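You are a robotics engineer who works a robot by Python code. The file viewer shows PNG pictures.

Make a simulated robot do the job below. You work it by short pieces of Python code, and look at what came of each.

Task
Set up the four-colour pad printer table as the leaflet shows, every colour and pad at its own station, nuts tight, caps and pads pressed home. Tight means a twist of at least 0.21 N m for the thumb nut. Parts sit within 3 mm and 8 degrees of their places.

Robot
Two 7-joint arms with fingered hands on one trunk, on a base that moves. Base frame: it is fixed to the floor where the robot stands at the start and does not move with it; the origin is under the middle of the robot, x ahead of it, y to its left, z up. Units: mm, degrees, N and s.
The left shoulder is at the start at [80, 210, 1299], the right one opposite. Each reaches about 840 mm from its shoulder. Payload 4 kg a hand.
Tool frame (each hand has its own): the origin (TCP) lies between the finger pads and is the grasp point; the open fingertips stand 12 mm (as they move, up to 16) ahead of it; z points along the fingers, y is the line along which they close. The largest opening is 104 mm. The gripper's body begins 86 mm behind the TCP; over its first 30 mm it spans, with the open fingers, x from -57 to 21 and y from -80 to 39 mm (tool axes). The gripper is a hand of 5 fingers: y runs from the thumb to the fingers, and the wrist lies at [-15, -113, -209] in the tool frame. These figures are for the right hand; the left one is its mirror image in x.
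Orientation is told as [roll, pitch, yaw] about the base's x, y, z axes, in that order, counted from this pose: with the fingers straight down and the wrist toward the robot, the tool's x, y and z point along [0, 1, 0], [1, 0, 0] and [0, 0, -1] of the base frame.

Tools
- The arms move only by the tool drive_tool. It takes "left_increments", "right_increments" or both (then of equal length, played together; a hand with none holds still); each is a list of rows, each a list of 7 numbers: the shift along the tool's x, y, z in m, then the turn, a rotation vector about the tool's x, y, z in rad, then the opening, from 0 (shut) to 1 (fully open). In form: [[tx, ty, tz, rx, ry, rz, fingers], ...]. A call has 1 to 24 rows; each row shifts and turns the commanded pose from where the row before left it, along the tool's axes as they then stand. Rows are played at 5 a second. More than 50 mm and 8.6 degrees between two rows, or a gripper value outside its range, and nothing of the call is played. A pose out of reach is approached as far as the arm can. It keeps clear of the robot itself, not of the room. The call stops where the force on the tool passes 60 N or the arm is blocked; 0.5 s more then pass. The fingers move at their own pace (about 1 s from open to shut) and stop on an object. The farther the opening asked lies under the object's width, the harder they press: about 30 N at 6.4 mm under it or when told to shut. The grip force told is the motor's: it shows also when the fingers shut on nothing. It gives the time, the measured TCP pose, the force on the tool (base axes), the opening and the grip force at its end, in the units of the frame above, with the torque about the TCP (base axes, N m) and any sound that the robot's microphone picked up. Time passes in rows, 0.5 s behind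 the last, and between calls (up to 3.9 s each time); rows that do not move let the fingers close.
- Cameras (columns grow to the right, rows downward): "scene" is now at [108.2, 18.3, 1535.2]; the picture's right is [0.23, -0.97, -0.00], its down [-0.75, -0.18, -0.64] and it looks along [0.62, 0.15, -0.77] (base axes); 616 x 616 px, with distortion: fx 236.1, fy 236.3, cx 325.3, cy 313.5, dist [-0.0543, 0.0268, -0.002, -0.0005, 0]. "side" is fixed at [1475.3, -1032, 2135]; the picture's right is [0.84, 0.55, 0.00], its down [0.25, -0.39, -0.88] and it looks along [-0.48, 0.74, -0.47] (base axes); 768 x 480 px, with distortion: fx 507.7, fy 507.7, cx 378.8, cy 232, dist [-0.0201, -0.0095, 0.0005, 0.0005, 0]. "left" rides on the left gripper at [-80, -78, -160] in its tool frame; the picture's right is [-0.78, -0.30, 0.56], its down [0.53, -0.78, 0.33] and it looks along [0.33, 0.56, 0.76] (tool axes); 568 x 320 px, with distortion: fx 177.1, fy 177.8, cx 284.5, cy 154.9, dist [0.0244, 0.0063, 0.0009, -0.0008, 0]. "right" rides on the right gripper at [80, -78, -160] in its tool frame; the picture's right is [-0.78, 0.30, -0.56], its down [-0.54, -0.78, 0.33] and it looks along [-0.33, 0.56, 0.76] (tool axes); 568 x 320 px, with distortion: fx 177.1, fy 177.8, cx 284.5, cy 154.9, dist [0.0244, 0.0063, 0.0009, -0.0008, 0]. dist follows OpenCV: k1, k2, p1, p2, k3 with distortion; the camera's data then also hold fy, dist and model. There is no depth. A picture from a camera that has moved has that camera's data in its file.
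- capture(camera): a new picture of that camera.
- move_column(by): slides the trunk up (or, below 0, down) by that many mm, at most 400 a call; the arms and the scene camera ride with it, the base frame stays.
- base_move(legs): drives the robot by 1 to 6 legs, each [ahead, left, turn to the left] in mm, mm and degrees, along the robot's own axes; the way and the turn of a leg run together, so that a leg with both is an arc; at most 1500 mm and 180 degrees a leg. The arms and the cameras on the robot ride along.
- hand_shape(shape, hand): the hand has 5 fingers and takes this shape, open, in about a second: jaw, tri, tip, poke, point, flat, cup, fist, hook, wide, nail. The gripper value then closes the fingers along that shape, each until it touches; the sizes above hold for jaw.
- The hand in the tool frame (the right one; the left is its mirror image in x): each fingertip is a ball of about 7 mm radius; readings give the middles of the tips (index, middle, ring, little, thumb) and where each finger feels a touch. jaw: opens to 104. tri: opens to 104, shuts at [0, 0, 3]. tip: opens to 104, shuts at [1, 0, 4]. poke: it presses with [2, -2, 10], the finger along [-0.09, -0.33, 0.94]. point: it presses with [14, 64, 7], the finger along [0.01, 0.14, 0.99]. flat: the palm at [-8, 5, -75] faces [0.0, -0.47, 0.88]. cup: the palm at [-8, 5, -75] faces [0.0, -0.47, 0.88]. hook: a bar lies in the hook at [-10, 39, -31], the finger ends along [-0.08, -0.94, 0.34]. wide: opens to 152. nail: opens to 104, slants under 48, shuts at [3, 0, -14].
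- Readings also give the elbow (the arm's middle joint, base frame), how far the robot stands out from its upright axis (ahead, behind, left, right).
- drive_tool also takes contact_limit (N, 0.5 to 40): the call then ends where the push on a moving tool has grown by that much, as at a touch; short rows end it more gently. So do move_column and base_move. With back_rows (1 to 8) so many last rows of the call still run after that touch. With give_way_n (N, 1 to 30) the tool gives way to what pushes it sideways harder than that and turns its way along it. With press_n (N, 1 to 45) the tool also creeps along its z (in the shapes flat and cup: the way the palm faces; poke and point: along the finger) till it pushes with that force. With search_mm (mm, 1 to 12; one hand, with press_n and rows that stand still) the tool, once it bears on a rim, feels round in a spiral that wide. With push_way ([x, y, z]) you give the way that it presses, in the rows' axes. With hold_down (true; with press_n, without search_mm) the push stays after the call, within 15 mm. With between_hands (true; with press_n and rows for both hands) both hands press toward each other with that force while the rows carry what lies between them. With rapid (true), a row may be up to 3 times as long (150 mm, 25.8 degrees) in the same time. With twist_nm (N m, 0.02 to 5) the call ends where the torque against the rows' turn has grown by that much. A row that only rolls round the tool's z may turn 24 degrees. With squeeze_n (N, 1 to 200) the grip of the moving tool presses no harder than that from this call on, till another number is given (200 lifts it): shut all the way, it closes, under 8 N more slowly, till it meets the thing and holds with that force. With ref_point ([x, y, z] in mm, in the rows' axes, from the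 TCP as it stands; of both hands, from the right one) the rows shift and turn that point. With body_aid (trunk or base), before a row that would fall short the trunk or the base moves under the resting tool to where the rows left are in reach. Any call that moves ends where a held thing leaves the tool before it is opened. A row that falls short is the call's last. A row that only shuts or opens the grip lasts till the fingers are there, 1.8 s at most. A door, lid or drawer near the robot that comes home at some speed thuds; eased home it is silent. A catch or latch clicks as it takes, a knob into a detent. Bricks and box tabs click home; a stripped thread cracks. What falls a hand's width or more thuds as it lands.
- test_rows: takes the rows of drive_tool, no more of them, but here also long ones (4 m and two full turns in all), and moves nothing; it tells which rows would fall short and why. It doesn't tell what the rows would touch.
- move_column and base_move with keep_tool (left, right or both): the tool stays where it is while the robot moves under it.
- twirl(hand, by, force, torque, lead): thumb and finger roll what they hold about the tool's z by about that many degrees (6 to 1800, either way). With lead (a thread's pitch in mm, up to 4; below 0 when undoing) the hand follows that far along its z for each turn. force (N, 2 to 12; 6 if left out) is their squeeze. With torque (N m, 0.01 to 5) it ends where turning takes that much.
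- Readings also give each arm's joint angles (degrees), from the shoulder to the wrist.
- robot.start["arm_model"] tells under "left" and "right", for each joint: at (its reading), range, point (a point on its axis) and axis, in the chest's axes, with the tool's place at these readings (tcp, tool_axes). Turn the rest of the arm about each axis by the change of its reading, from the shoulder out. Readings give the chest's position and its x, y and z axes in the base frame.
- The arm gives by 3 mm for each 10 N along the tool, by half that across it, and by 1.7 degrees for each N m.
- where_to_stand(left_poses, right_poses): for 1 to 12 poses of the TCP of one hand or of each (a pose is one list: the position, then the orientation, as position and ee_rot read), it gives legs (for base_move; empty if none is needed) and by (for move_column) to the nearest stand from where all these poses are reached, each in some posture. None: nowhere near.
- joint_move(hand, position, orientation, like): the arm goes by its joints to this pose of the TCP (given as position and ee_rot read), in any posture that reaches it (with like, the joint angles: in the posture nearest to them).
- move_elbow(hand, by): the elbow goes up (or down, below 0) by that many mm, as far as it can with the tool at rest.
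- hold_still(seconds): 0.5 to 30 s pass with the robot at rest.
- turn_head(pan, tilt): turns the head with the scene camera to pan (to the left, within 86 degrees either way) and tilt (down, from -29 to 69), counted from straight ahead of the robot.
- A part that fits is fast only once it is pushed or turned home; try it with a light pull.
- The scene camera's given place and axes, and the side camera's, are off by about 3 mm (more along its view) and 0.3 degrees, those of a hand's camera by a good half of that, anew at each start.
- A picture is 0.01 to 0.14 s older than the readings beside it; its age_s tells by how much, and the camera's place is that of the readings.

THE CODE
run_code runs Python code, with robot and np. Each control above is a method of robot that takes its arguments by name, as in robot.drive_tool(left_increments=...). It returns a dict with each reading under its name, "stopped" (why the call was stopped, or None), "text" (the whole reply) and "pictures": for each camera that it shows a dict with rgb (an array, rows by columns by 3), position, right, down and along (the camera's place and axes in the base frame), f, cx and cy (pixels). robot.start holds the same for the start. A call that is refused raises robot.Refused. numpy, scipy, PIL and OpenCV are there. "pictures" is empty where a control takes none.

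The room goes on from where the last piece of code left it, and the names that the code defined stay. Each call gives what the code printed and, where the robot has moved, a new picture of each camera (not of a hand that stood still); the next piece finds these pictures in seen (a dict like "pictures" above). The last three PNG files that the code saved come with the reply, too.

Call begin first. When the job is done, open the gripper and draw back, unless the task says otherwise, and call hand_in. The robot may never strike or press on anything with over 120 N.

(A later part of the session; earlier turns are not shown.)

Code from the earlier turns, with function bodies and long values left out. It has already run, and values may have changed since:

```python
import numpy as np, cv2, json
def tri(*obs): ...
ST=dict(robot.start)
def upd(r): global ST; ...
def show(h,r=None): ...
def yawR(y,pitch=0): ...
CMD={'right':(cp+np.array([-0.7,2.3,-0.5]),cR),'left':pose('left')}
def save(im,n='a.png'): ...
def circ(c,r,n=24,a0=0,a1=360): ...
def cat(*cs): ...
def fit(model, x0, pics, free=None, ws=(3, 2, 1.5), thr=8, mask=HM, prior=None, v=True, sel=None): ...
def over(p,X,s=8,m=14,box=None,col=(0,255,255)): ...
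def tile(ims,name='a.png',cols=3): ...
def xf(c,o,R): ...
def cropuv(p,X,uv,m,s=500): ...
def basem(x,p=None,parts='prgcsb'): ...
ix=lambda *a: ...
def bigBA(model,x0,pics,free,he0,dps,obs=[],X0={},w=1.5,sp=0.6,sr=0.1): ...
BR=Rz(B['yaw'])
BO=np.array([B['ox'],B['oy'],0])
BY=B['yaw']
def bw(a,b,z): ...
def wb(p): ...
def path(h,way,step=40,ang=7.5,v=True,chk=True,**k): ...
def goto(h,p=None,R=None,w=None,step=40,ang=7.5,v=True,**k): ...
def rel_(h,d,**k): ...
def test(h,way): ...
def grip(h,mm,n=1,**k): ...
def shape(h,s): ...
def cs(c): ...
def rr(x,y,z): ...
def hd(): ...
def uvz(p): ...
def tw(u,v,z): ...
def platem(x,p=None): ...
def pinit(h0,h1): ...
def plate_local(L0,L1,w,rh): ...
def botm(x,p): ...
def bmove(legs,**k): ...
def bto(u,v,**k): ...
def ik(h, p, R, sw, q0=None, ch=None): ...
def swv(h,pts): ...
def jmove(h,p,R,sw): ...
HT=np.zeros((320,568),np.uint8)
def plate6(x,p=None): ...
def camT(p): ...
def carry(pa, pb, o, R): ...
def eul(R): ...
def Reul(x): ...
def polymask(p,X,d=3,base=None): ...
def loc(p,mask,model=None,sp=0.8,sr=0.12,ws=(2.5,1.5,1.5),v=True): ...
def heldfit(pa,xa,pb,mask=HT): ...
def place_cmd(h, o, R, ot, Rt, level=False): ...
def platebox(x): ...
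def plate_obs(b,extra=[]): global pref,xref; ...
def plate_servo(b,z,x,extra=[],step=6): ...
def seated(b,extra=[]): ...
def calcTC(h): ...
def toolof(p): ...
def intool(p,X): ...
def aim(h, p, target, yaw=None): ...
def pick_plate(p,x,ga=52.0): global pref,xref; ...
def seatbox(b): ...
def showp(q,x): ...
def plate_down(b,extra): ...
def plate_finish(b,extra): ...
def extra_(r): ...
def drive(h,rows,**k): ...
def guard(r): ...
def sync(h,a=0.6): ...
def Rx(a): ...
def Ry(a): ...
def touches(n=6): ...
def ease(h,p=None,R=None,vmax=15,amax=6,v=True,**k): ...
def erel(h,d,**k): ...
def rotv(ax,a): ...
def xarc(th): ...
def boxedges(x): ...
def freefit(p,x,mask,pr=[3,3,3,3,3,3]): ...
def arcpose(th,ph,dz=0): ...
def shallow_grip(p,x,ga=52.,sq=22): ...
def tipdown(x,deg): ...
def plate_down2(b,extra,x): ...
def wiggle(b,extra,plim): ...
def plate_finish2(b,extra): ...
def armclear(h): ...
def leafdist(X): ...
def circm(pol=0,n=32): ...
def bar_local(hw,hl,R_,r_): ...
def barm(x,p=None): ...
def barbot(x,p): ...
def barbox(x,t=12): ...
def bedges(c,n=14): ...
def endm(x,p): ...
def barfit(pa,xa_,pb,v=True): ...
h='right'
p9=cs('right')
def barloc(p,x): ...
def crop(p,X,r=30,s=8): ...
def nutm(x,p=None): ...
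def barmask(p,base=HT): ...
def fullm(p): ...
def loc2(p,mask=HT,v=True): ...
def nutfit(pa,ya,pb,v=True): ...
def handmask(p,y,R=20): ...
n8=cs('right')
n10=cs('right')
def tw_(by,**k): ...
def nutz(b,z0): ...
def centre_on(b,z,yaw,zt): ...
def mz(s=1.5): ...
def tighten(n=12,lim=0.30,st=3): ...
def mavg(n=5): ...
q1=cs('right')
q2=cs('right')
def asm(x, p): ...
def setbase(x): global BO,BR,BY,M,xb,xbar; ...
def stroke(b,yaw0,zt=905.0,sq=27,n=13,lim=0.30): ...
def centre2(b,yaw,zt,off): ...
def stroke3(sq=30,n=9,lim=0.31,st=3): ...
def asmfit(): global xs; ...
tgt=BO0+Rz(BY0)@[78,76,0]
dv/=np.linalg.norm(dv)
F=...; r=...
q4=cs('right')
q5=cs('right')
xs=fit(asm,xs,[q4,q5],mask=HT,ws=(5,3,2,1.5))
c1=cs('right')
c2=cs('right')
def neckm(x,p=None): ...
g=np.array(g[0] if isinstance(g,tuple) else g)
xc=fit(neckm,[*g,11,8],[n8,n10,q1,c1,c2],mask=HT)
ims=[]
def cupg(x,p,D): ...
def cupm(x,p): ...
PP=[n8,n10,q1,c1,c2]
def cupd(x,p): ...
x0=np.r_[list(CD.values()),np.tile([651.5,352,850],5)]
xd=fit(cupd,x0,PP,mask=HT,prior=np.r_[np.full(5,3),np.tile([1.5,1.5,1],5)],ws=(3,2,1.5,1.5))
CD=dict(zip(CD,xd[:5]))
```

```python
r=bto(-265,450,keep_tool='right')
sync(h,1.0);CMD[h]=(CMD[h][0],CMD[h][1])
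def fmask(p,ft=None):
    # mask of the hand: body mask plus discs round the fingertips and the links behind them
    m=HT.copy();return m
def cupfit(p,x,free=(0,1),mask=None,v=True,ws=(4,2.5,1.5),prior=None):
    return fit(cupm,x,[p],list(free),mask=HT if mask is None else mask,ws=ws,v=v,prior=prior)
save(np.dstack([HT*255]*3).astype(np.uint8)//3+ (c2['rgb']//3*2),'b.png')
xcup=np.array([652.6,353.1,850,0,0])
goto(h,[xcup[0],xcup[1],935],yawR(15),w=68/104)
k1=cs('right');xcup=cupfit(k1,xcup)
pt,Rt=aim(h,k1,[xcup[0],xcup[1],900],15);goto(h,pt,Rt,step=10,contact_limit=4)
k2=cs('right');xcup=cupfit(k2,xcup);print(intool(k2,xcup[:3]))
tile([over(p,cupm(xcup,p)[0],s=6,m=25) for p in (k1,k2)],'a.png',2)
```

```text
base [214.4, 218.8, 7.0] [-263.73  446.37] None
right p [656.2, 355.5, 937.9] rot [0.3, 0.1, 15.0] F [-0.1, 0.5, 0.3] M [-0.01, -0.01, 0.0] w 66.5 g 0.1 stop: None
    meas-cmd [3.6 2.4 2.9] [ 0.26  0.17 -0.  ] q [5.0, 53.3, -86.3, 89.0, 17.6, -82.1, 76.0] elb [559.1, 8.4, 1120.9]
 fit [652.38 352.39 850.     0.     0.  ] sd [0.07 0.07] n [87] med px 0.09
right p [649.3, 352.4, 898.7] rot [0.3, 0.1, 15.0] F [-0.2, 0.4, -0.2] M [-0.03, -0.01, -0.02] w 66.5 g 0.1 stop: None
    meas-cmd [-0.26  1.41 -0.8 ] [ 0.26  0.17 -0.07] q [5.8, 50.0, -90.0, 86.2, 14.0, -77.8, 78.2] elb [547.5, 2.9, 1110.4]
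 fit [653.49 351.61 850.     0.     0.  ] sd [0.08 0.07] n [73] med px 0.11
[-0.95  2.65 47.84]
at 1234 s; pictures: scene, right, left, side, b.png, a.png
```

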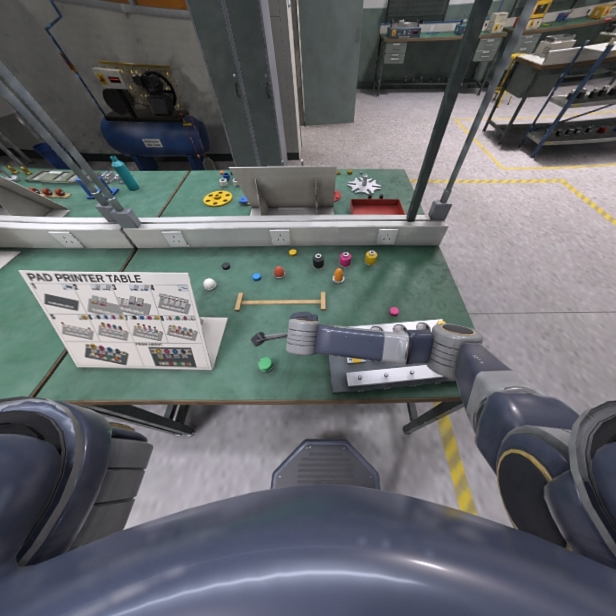

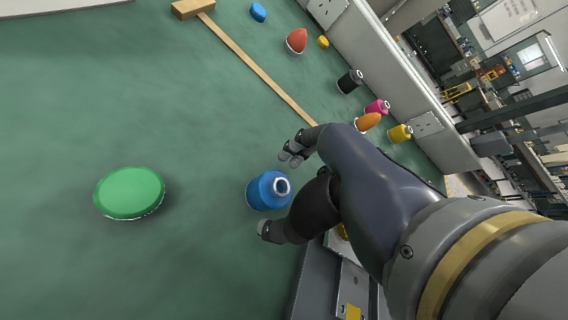

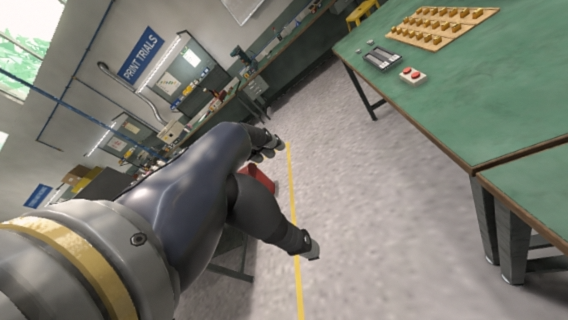

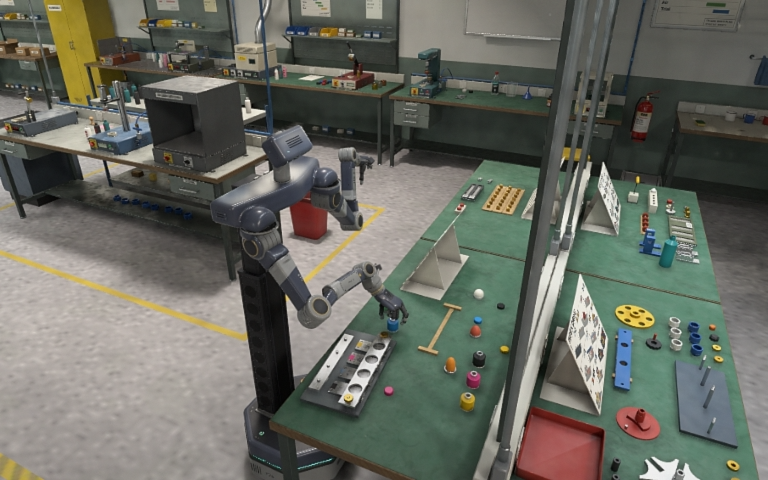

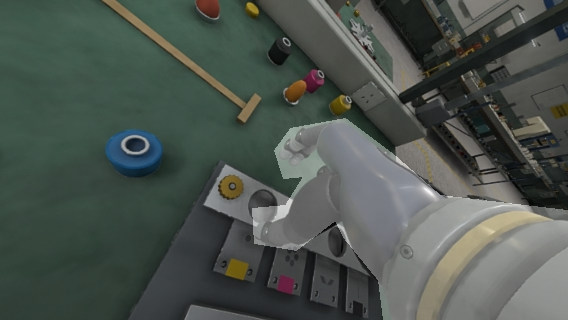

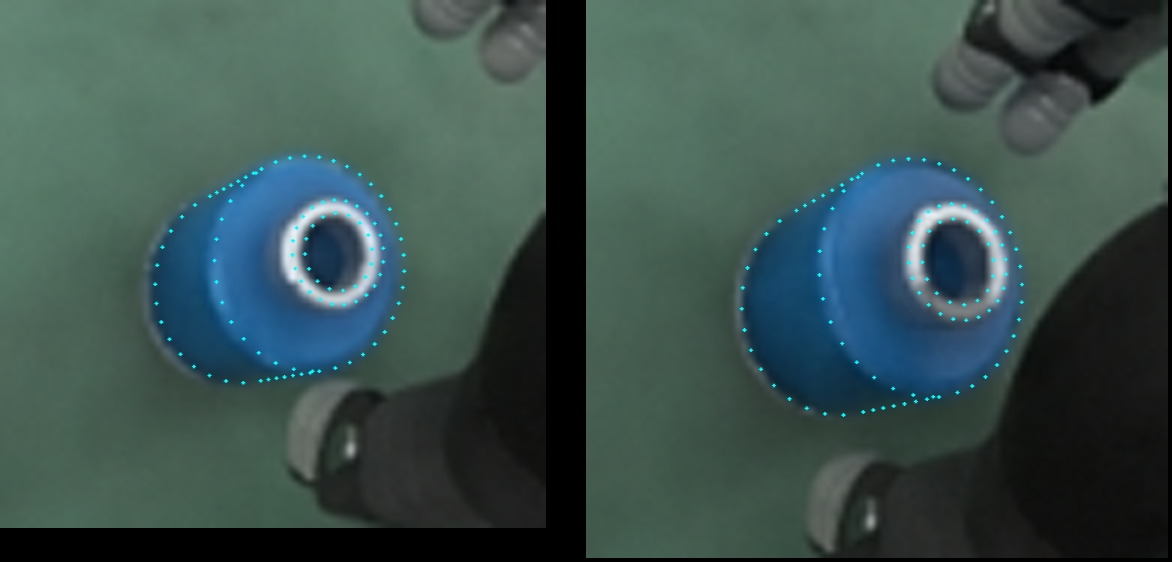

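```python
xs_now=xs.copy()
setbase(np.zeros(3));La=[loc2(p,handmask(p,np.r_[bw(78,170,915)]),v=False) for p in (n8,n10)]
setbase(np.array([-4.8,-2.8,1.85]));La+=[loc2(p,v=False) for p in (q1,q2)]
setbase(xs_now);La+=[loc2(p,v=False) for p in (c1,c2)]
xx=fit(cupm,[652.6,353,851,0,0],La+[k1,k2],[0,1,2],mask=HT)
def cupd2(x,p): return cupg([x[5],x[6],x[7],0,0],p,dict(zip(CD,x[:5])))
xd2=fit(cupd2,np.r_[list(CD.values()),xx[:3]],La+[k1,k2],mask=HT)
tile([crop(p,[652,352,865],45,6) for p in (q2,p9 if False else q1)],'a.png',2)
```

```text
fit [652.09 352.63 852.26   0.     0.  ] sd [0.05 0.04 0.09] n [102, 95, 101, 48, 97, 100, 84, 70] med px 0.48
 fit [ 22.04  37.08  48.47  10.57   7.64 651.99 352.56 852.22] sd [0.03 0.22 0.2  0.05 0.05 0.04 0.04 0.19] n [103, 100, 91, 52, 95, 100, 89, 73] med px 0.39
at 1234 s; pictures: a.png
```

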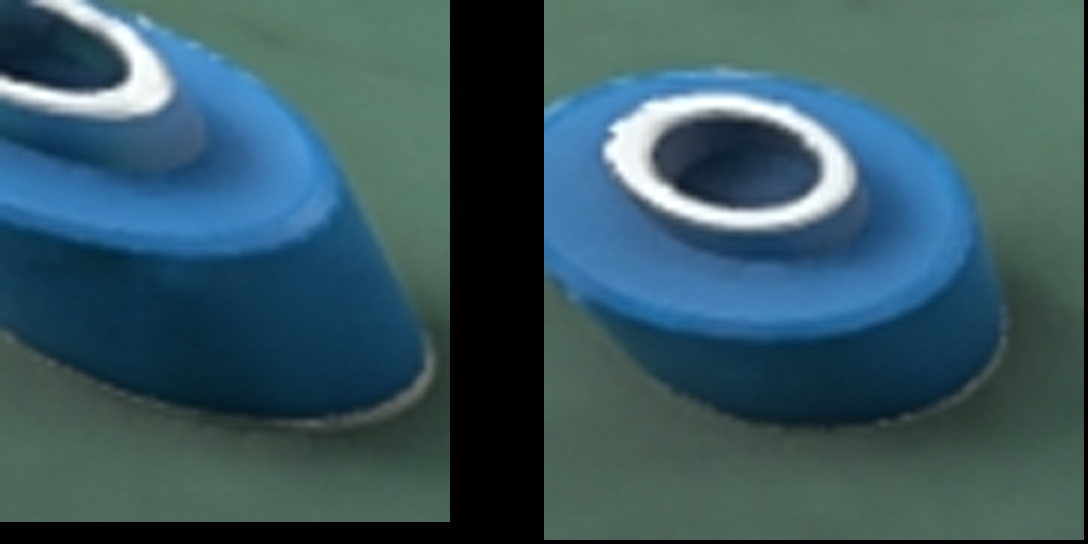

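```python
CD=dict(R=22.1,H=37.1,Hn=48.5,r1=10.57,r2=7.65)
def cupm(x,p):
    R=Rx(x[3])@Ry(x[4]);return cupg(np.r_[np.array(x[:3])+R@[0,0,2.2],x[3:5]],p,CD)
def tipmask(p,ft=None):
    ft=ST['right_fingertips'] if ft is None else ft
    t,R=toolof(p);m=HB.copy()
    for i,back in((0,[0,22,-22]),(1,[0,22,-22]),(4,[0,-22,-26])):
        c=np.array(ft[i]);P=np.array([c+d for d in np.r_[np.eye(3),-np.eye(3)]*8.5]+[c+back+d for d in np.r_[np.eye(3),-np.eye(3)]*10])
        m=polymask(p,t+P@R.T,1,m)
    return m
HB=HT.copy();HB[:215,:303]=0;HB[215:,:285]=0
def cuppick(x,yaw,zt=885,sq=16):
    for z in (zt+6,zt):
        p=cs('right');x=cupfit(p,x,mask=tipmask(p),v=False);print(' cup',x[:2],intool(p,x[:3]))
        pt,Rt=aim(h,p,[x[0],x[1],z],yaw);r=goto(h,pt+Rt@[0,0.8,0],Rt,step=4,contact_limit=4,v=False);guard(r)
    r=grip(h,0,n=3,squeeze_n=sq);show(h,r);print(r['right_fingertips'],r.get('right_touch'))
    assert 33<r['right_width']<46
    p=cs('right');x=cupfit(p,x,(0,1,3,4),mask=tipmask(p),prior=[3,3,1,1,1]);print(intool(p,x[:3]))
    return p,x
def cupheld(pa,xa,pb,v=True):
    o,R=carry(pa,pb,xa[:3],Rx(xa[3])@Ry(xa[4]));z=R[:,2]
    x=np.r_[o,np.degrees(np.arctan2(-z[1],z[2])),np.degrees(np.arcsin(z[0]))]
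    y=cupfit(pb,x,range(5),mask=tipmask(pb),v=False,prior=[1.5,1.5,.3,2,2],ws=(3,2,1.5))
    if v: print(' held change',y-x,'tilt',y[3:5],'in tool',intool(pb,y[:3]))
    return y
k3,x3=cuppick(np.array([652,352.5,850,0,0]),15)
r=erel(h,[0,0,25],vmax=8)
k4=cs('right');x4=cupheld(k3,x3,k4)
tile([over(k3,cupm(x3,k3)[0],s=6,m=25),over(k4,cupm(x4,k4)[0],s=6,m=25)],'a.png',2)
save(cv2.resize((k4['rgb']//3*2+np.dstack([tipmask(k4)*80]*3).astype(np.uint8))[110:260,210:360],None,fx=5,fy=5),'b.png')
```

```text
cup [652.06 352.49] [ 0.21  1.5  48.03]
 cup [652.05 350.56] [-0.81  0.34 43.04]
right p [653.4, 353.1, 884.4] rot [0.3, 0.1, 15.0] F [0.6, -0.2, -0.1] M [0.04, -0.04, 0.03] w 37.6 g 16.6 stop: None
[[9.9, 24.8, 4.5], [-7.1, 24.6, 4.8], [-25.0, -6.9, -62.2], [-36.0, -7.3, -68.2], [0.1, -28.3, 2.8]] [[8.3, 20.5, 3.8], [-8.5, 21.0, 4.3], None, None, [-1.0, -23.0, 2.4]]
 fit [652.66 352.63 850.     0.21  -0.44] sd [0.16 0.15 0.23 0.26] n [66] med px 0.18
[-0.47 -0.31 34.19]
right p [651.8, 352.9, 908.9] rot [0.3, 0.1, 15.0] F [-0.1, 0.3, -2.1] M [0.02, -0.01, -0.03] w 37.3 g 15.6 stop: None
    meas-cmd [-1.01  1.26 -0.53] [ 0.26  0.17 -0.15] q [5.8, 51.0, -89.4, 86.9, 15.1, -78.6, 77.8] elb [552.4, 4.2, 1117.3]
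 held change [-0.11 -0.44 -0.05 -0.59  0.04] tilt [-0.23 -0.41] in tool [-0.86 -0.53 34.24]
at 1243 s; pictures: scene, right, side, a.png, b.png
```

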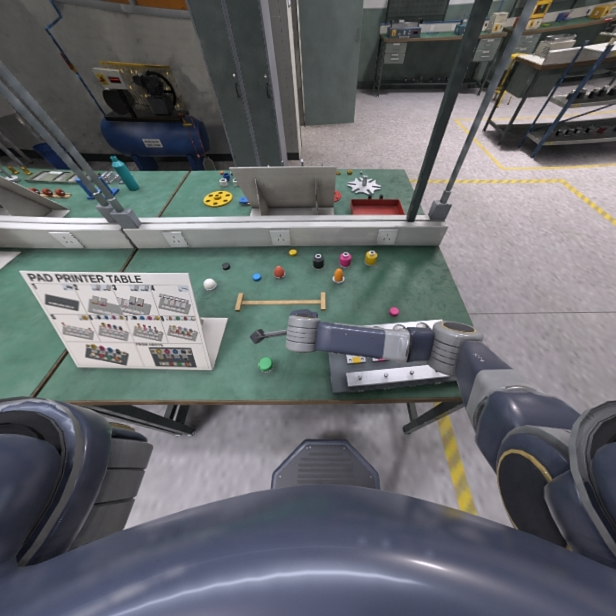

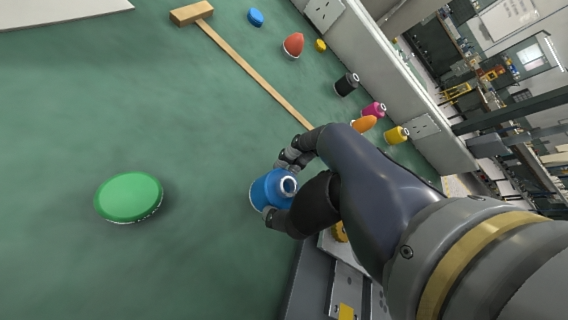

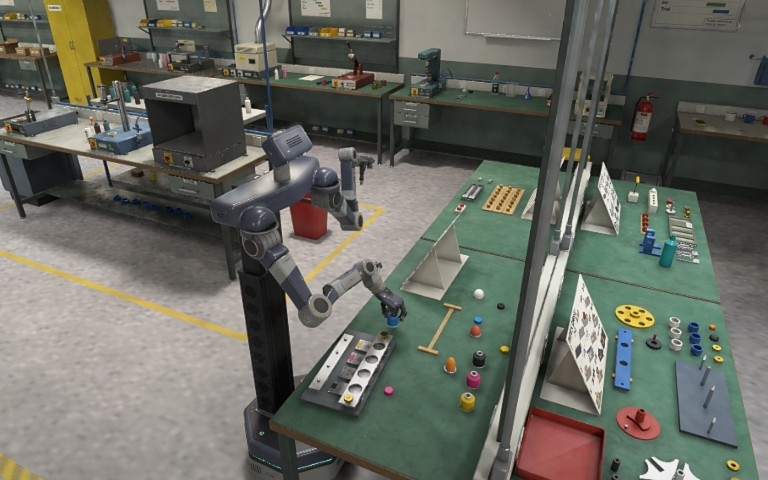

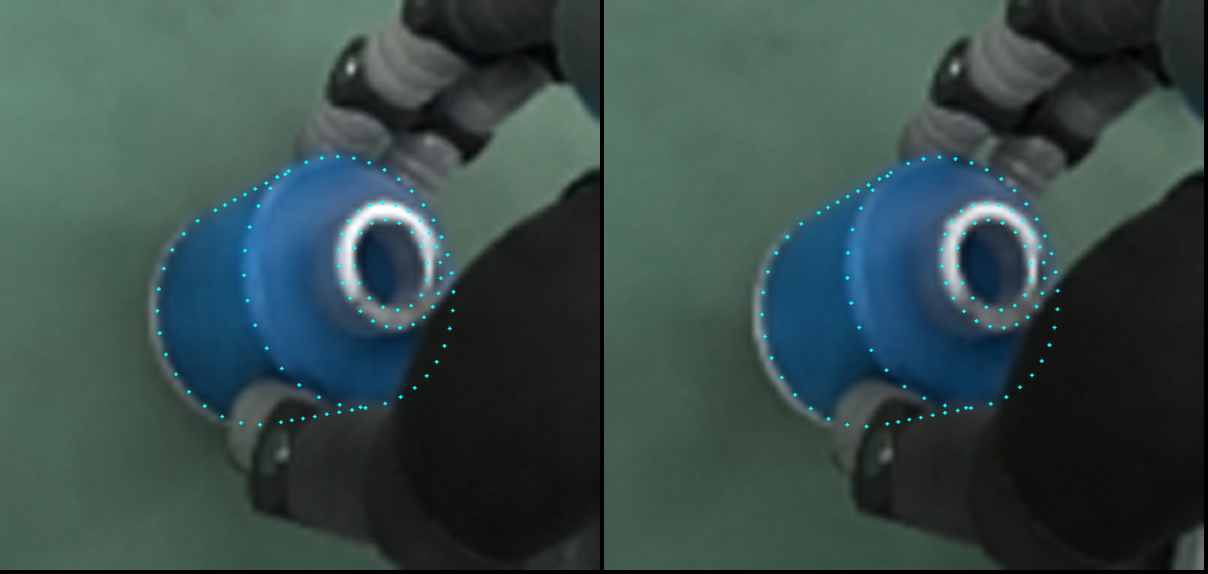

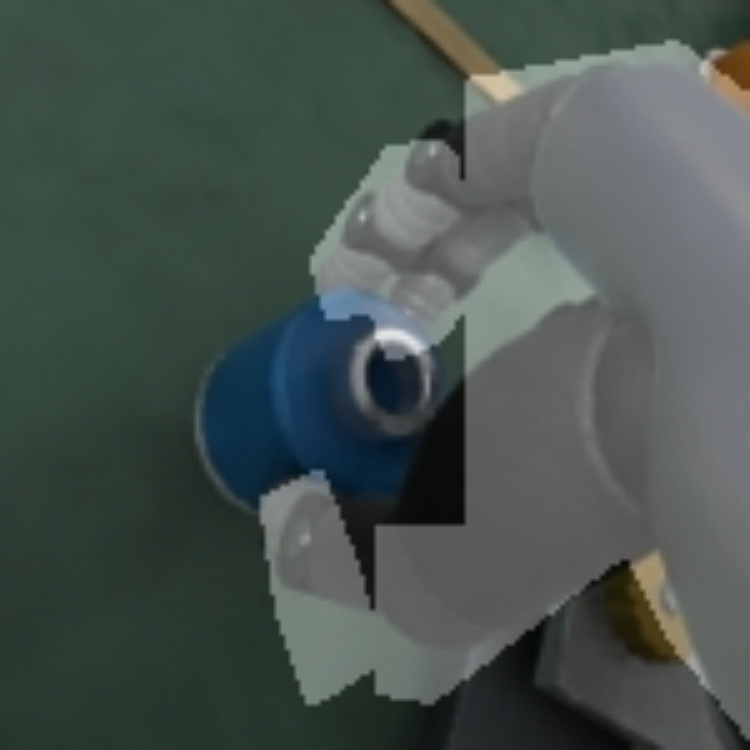

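```python
cv2.fillPoly(HB,[np.array([(295,186),(305,176),(305,218),(272,218),(272,207),(287,205)],np.int32)],1)
def cupbox(x,top=52,r=24):
    R=Rx(x[3])@Ry(x[4]);return np.r_[circ([0,0,0],r,16)[0],circ([0,0,40],r,16)[0],circ([0,0,top],r*0.7,16)[0]]@R.T+x[:3]
PLACED=[]
def scenemask(p,held=None):
    m=tipmask(p)|HT
    if held is not None: m=polymask(p,held,2,m)
    for b in(170,-170): m=polymask(p,np.r_[circ(bw(78,b,892),12,12)[0],circ(bw(78,b,906),16,12)[0]],1,m)
    for X in PLACED:
        m=polymask(p,X@BR.T+BO,2,m)
    return m
def cuploc(p,x):
    pl=loc2(p,scenemask(p,cupbox(x)));o,R=carry(p,pl,x[:3],Rx(x[3])@Ry(x[4]))
    print(' cup foot',wb(o),'axis',BR.T@R[:,2]);return pl,o,R
def cupover(p,x,b,z=894):
    cp,cR=CMD[h];t=toolof(p)[0]
    ease(h,bw(78,b,z+12)+(cp-x[:3]),vmax=10,v=False) if False else None
zc=960
cp,cR=CMD[h]
ease(h,[cp[0],cp[1],zc],vmax=15,v=False)
S=bw(78,-38,zc);ease(h,S,yawR(BY),vmax=22)
ease(h,[S[0],S[1],935],vmax=8,v=False)
k5=cs('right');x5=cupheld(k4,x4,k5);pl,o,R=cuploc(k5,x5)
pt,Rt=place_cmd(h,o,R,bw(78,-38,894),R);ease(h,pt,vmax=3)
k6=cs('right');x6_=cupheld(k5,x5,k6);pl,o,R=cuploc(k6,x6_)
save(over(pl,np.r_[fullm(pl)[0]],s=3,box=(50,60,400,320)),'a.png')
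```

```text
right p [722.9, 47.9, 958.1] rot [-0.1, 0.2, 12.6] F [0.3, 0.8, -1.9] M [-0.01, 0.02, -0.03] w 37.5 g 16.0 stop: None
    meas-cmd [ 0.03  1.15 -1.9 ] [-0.14  0.17  0.12] q [69.5, 62.3, -101.4, 107.1, 36.4, -59.0, 42.3] elb [422.9, -225.5, 1168.5]
 held change [-0.13  0.02  0.07  0.3   0.48] tilt [-0.59  0.14] in tool [-0.82 -0.65 34.16]
 loc [ 0.1  -0.45  0.03 -0.05 -0.07 -0.01] n 200 med 0.16
 cup foot [ 77.8  -38.11 898.93] axis [0.01 0.01 1.  ]
right p [723.0, 47.8, 927.8] rot [-0.1, 0.1, 12.6] F [0.0, -0.4, -2.4] M [0.04, 0.0, 0.0] w 37.5 g 16.3 stop: None
    meas-cmd [-0.04  0.91 -2.27] [-0.12  0.08  0.12] q [70.2, 59.4, -104.7, 104.1, 32.7, -55.4, 42.4] elb [421.2, -222.6, 1153.8]
 held change [-0.19  0.07  0.06  0.37  0.2 ] tilt [-0.05  0.22] in tool [-0.71 -0.82 34.1 ]
 loc [ 0.47 -0.3   0.99 -0.06  0.01 -0.02] n 196 med 0.13
 cup foot [ 77.93 -38.28 894.36] axis [0. 0. 1.]
at 1255 s; pictures: scene, right, side, a.png
```

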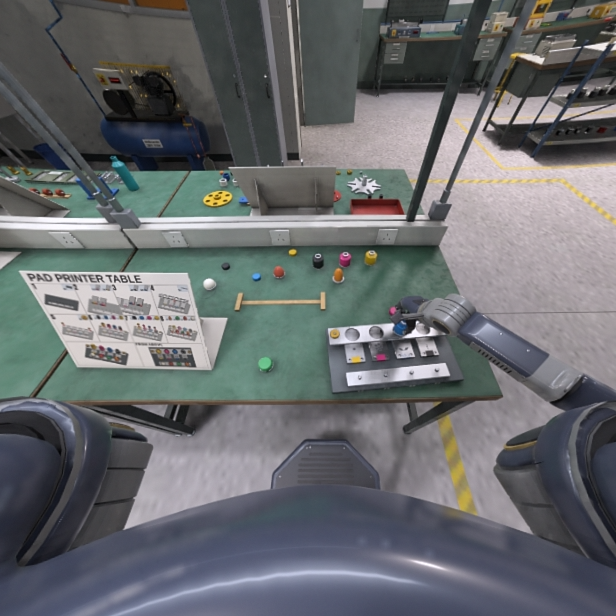

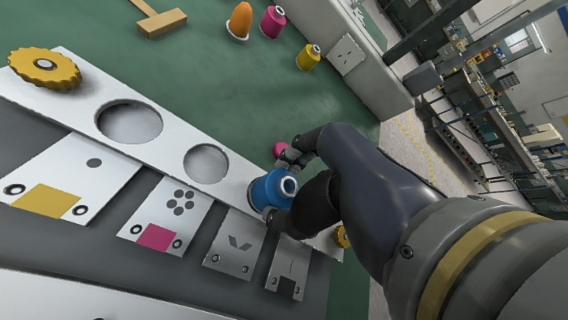

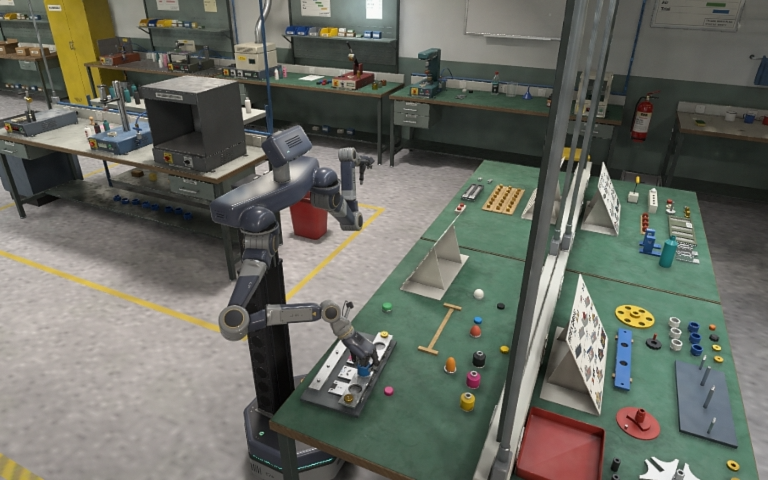

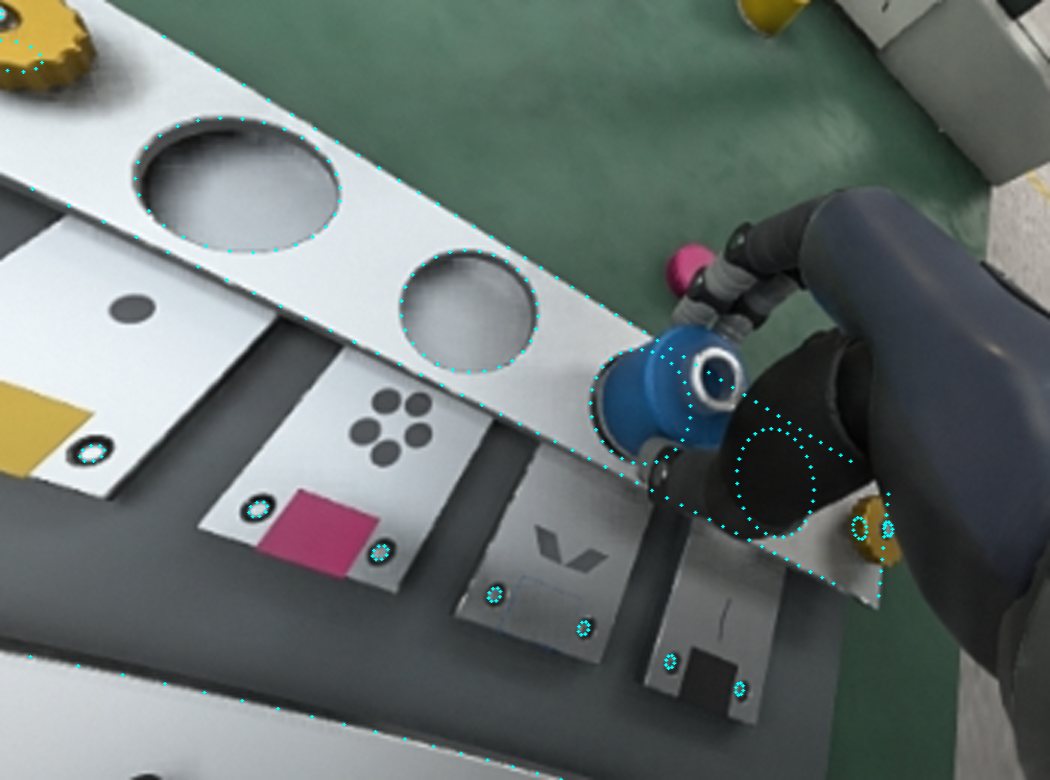

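```python
r=rel_(h,[0,0,-21],step=1.3,contact_limit=4)
k7=cs('right');x7_=cupheld(k6,x6_,k7);pl,o,R=cuploc(k7,x7_)
print(extra_(r))
if wb(o)[2]<877.5:
    grip(h,60,n=1)
    rel_(h,[0,0,45],step=8)
    k8=cs('right');xf_=np.r_[bw(78,-38,876),0,0]
    pl=loc2(k8,scenemask(k8,cupbox(xf_)))
    def cupm_in(x,p):
        X,T,P=cupm(x,p);return X,T,P,X[:,2]>897
    xf_=fit(cupm_in,xf_,[pl],[0,1,2],mask=tipmask(pl),prior=[.7,.7,3,1,1]);print(wb(xf_[:3]))
    save(over(pl,cupm(xf_,pl)[0],s=8,m=25),'a.png')
```

```text
right p [723.2, 47.2, 924.8] rot [-0.1, 0.3, 12.5] F [-1.6, -0.5, -2.1] M [-0.04, 0.05, 0.03] w 37.5 g 15.9 stop: stopped in row 6 (right hand): the force on the tool changed by as much as was asked; the commanded pose now lies on the row's line, as far along as the tool got
    meas-cmd [ 0.16  0.31 -0.02] [-0.16  0.27  0.02] q [70.0, 58.9, -104.9, 103.4, 32.3, -55.1, 42.3] elb [420.0, -220.4, 1153.1]
 held change [-3.89  1.79  0.04  2.4   3.83] tilt [2.35 4.27] in tool [ 1.87 -4.23 34.07]
 loc [ 0.4  -1.39  0.73 -0.01  0.04 -0.02] n 197 med 0.15
 cup foot [ 75.05 -35.18 890.34] axis [ 0.06 -0.06  1.  ]
[]
at 1259 s; pictures: scene, right, side
```

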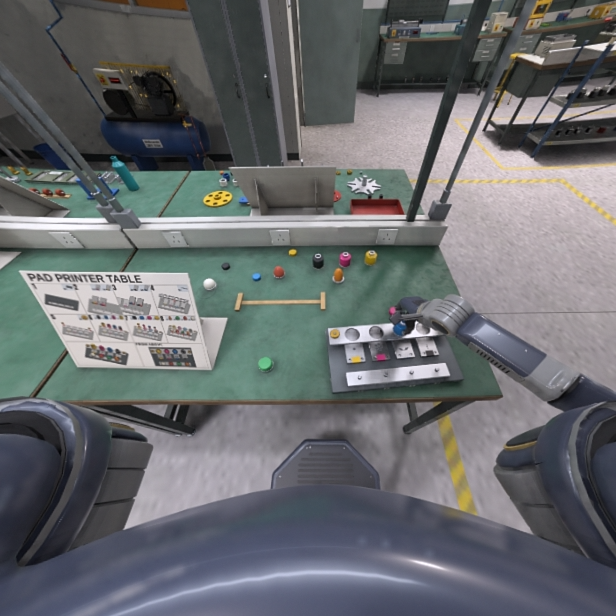

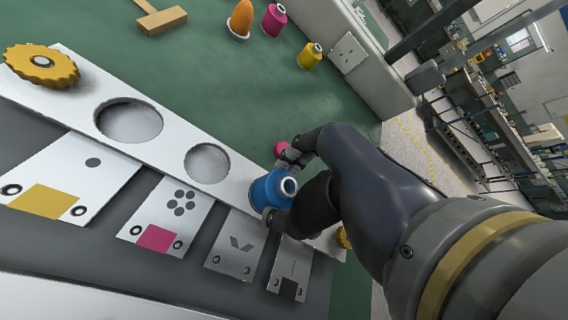

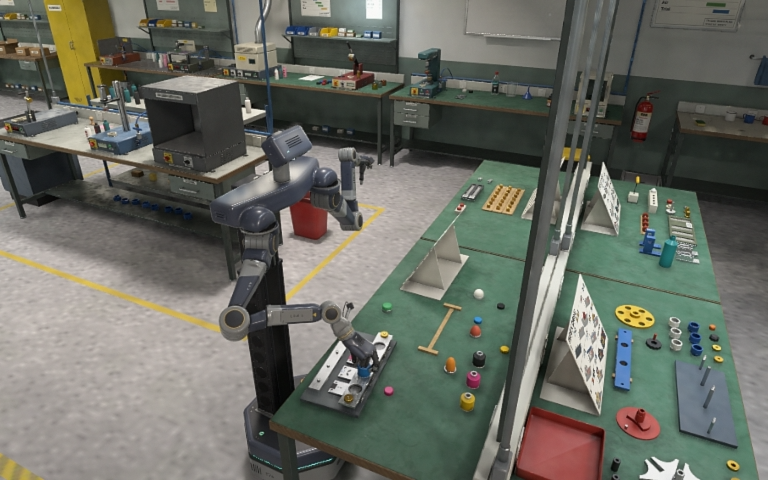

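```python
o_,R_=carry(k6,k7,x6_[:3],Rx(x6_[3])@Ry(x6_[4]))
xr=np.r_[o_,x6_[3:]]
r=robot.hold_still(seconds=1);upd(r);print(r['right_mean force'],r['right_fingertips'],r.get('right_touch'))
tile([over(k6,cupm(x6_,k6)[0],s=10,m=12),over(k7,cupm(xr,k7)[0],s=10,m=12),over(k7,cupm(x7_,k7)[0],s=10,m=12),crop(k7,o_+[0,0,20],36,10)],'a.png',2)
```

```text
[-1.88, -0.07, -1.31] [[8.4, 24.0, 3.7], [-8.5, 24.8, 4.0], [-24.8, -4.9, -65.1], [-37.3, -6.2, -70.9], [0.1, -28.3, 2.8]] [[7.7, 19.6, 4.1], [-7.8, 20.3, 4.2], None, None, [0.0, -23.0, 2.4]]
at 1262 s; pictures: scene, side, a.png
```

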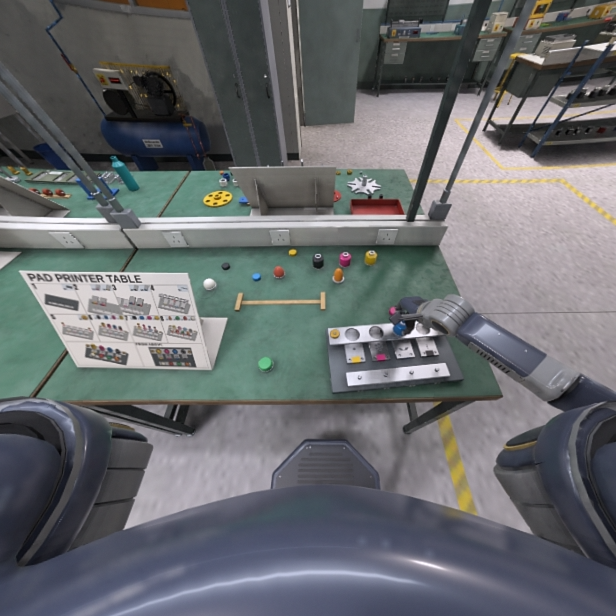

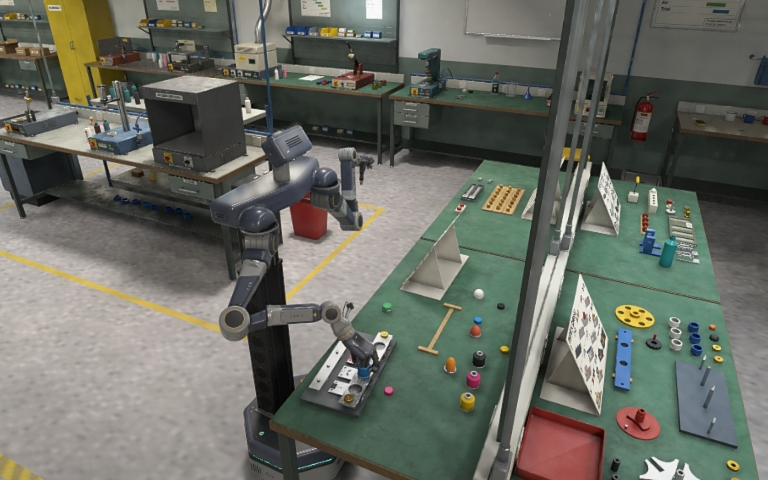

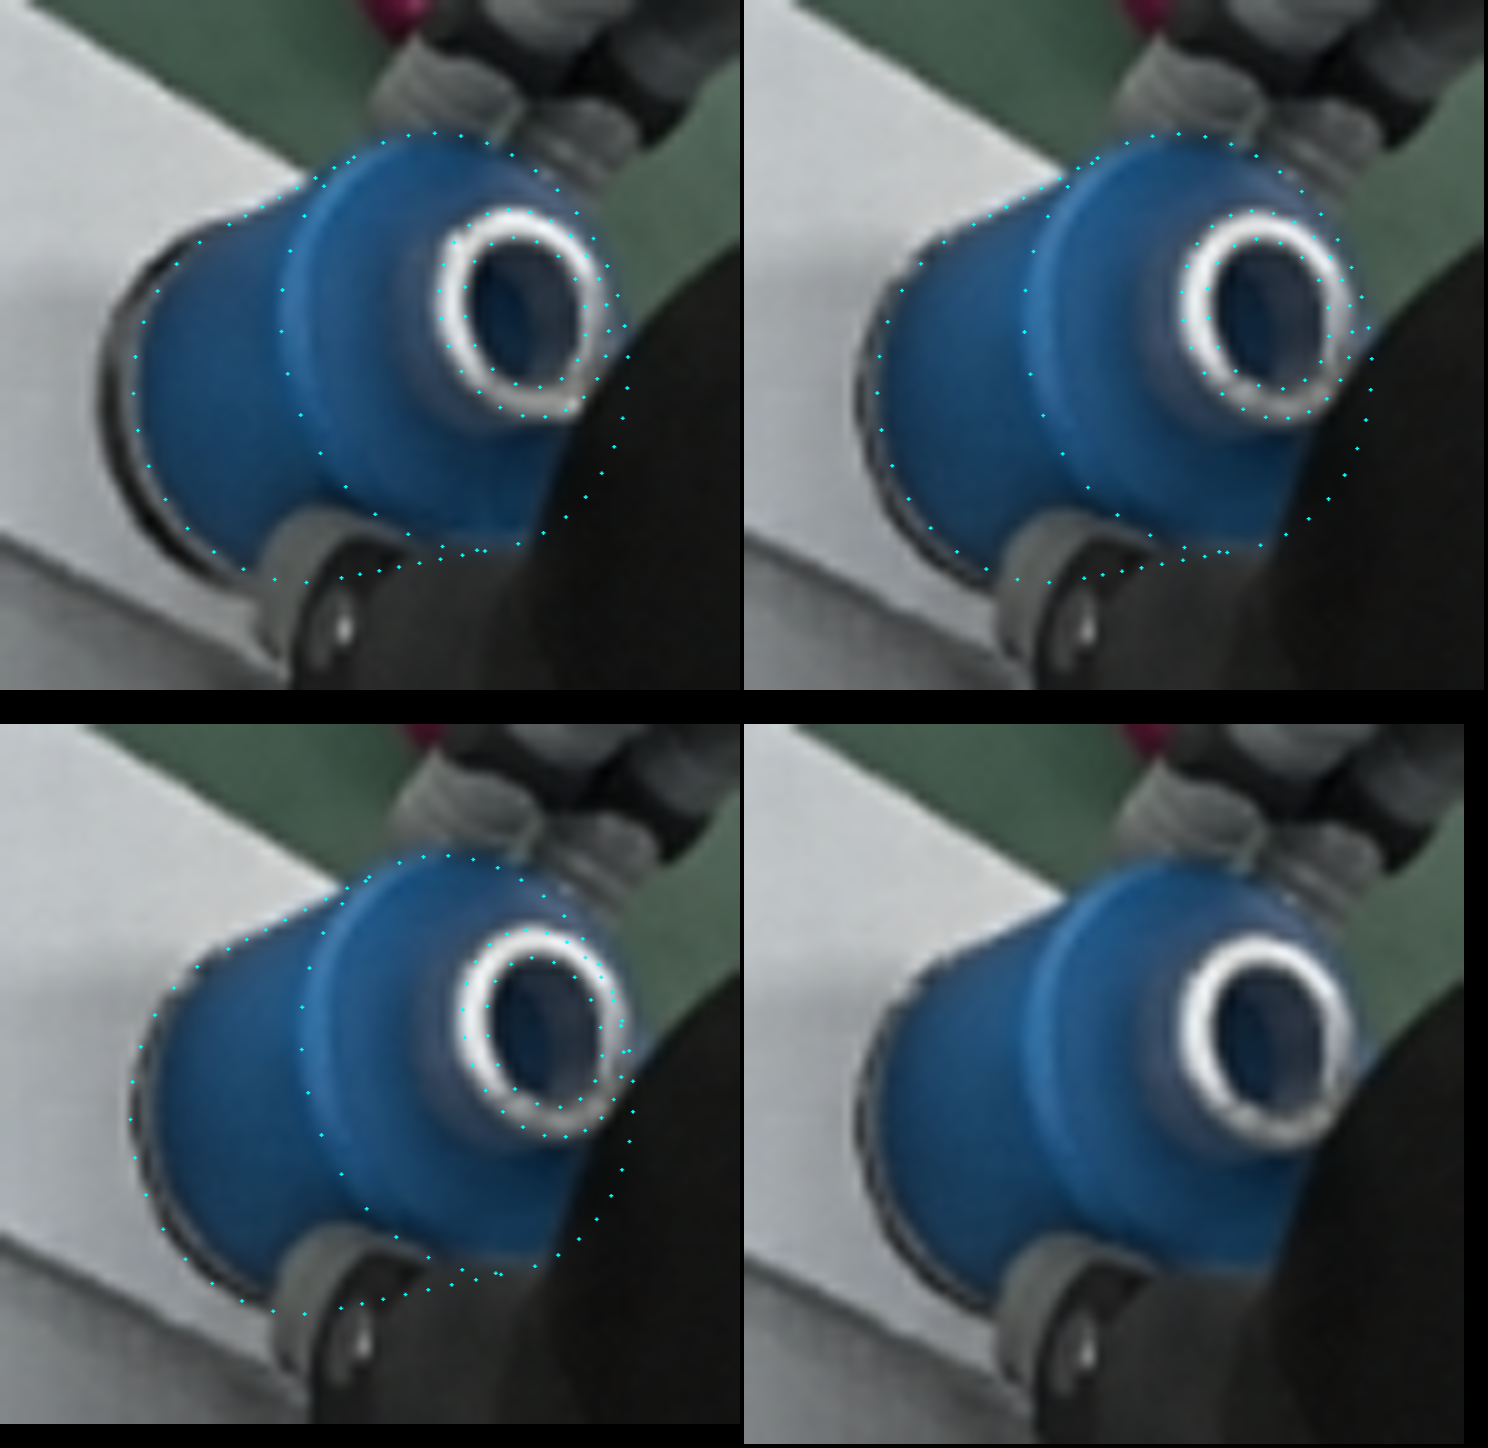

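```python
def rigid(pa,xa,pb):
    o,R=carry(pa,pb,xa[:3],Rx(xa[3])@Ry(xa[4]));z=R[:,2]
    return np.r_[o,np.degrees(np.arctan2(-z[1],z[2])),np.degrees(np.arcsin(z[0]))]
x7_=rigid(k6,x6_,k7);cuploc(k7,x7_)
r=rel_(h,[-0.8,0.2,0])
r=rel_(h,[0,0,-18],step=1.0,contact_limit=5)
k8=cs('right');x8_=rigid(k6,x6_,k8);pl,o,R=cuploc(k8,x8_)
tile([over(k8,cupm(x8_,k8)[0],s=10,m=12)],'a.png',2)
```

```text
loc [ 0.39 -1.39  0.72 -0.01  0.04 -0.02] n 197 med 0.15
 cup foot [ 78.46 -37.77 890.3 ] axis [0.01 0.   1.  ]
right p [722.8, 47.6, 925.2] rot [-0.1, 0.2, 12.5] F [0.8, 0.3, -1.0] M [-0.01, -0.01, 0.02] w 36.9 g 15.7 stop: None
    meas-cmd [0.56 0.51 0.38] [-0.14  0.17  0.02] q [70.1, 58.8, -105.0, 103.6, 32.1, -55.2, 42.4] elb [415.9, -216.4, 1153.9]
right p [722.8, 47.9, 911.6] rot [-0.1, 0.2, 12.5] F [-0.2, 1.3, -0.5] M [0.02, 0.02, -0.02] w 36.9 g 15.8 stop: stopped in row 17 (right hand): the force on the tool changed by as much as was asked; the commanded pose now lies on the row's line, as far along as the tool got
    meas-cmd [ 0.56  0.81 -0.02] [-0.14  0.17  0.02] q [70.6, 57.2, -106.2, 102.0, 30.5, -53.5, 42.1] elb [416.0, -217.0, 1147.0]
 loc [ 0.36 -0.11  0.4   0.02  0.06  0.01] n 192 med 0.14
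 cup foot [ 77.81 -38.05 877.28] axis [0.01 0.   1.  ]
at 1269 s; pictures: scene, right, side, a.png
```

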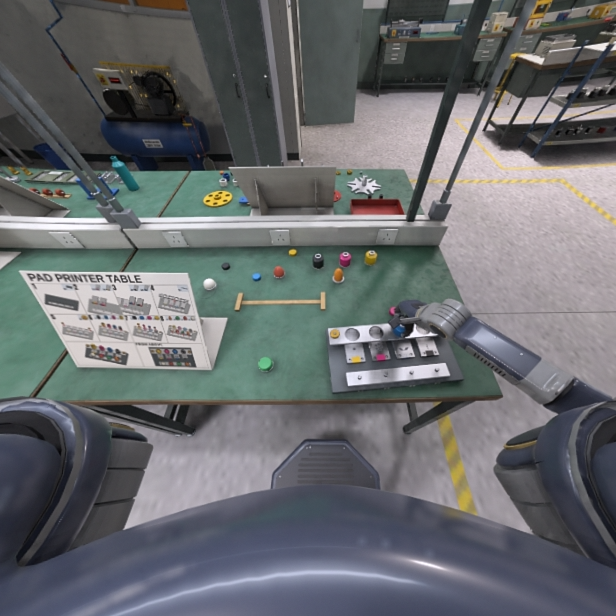

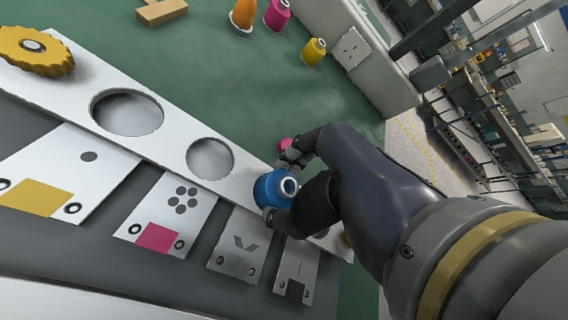

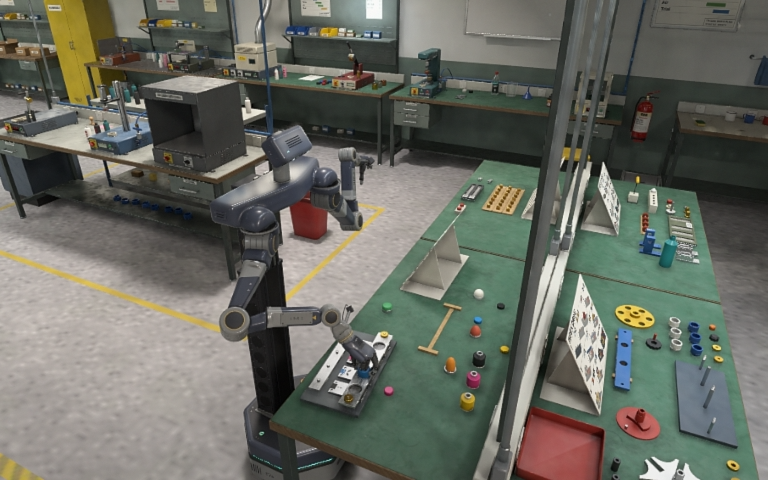

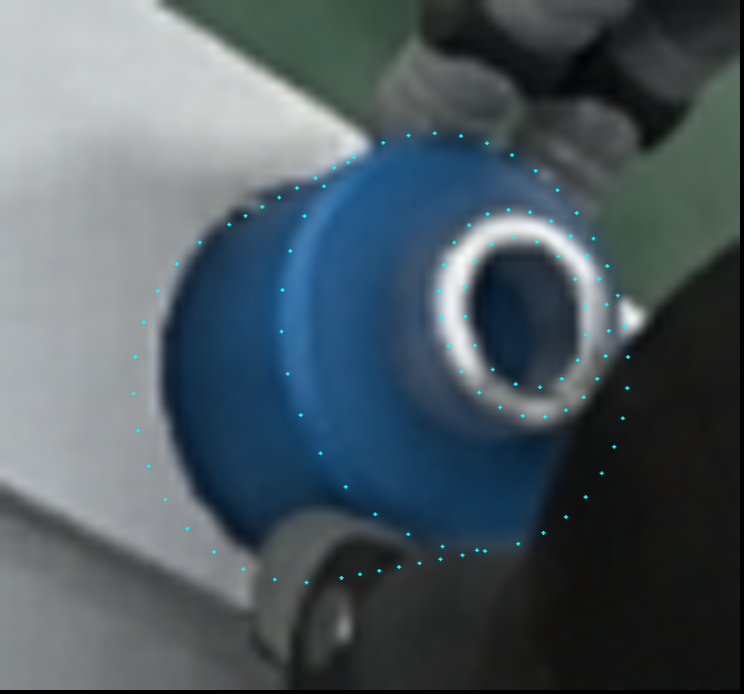

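```python
def cupm_in(x,p):
    X,T,P=cupm(x,p);return X,T,P,X[:,2]>897
def cuprelease(b):
    r=rel_(h,[0,0,-1.5],step=0.75,v=False);print('push',r['right_force'],r['right_position'],extra_(r))
    grip(h,58,n=1)
    rel_(h,[0,0,45],step=9,v=False)
    p=cs('right');x=np.r_[bw(78,b,876),0,0]
    pl=loc2(p,scenemask(p,cupbox(x)))
    x=fit(cupm_in,x,[pl],[0,1,2],mask=tipmask(pl),prior=[.5,.5,3,1,1]);print('seated',wb(x[:3]))
    PLACED.append((cupbox(np.r_[bw(78,b,876),0,0])-BO)@BR)
    return pl,x
pl,xf_=cuprelease(-38)
save(over(pl,cupm(xf_,pl)[0],s=8,m=25),'a.png')
```

```text
push [-0.2, 0.1, 2.0] [722.9, 48.1, 911.3] []
 loc [ 0.05 -1.11  0.01 -0.05  0.1  -0.05] n 208 med 0.15
 fit [722.04  46.79 878.26   0.     0.  ] sd [0.26 0.19 0.53] n [81] med px 0.11
seated [ 77.2  -37.78 878.26]
at 1275 s; pictures: scene, right, side, a.png
```

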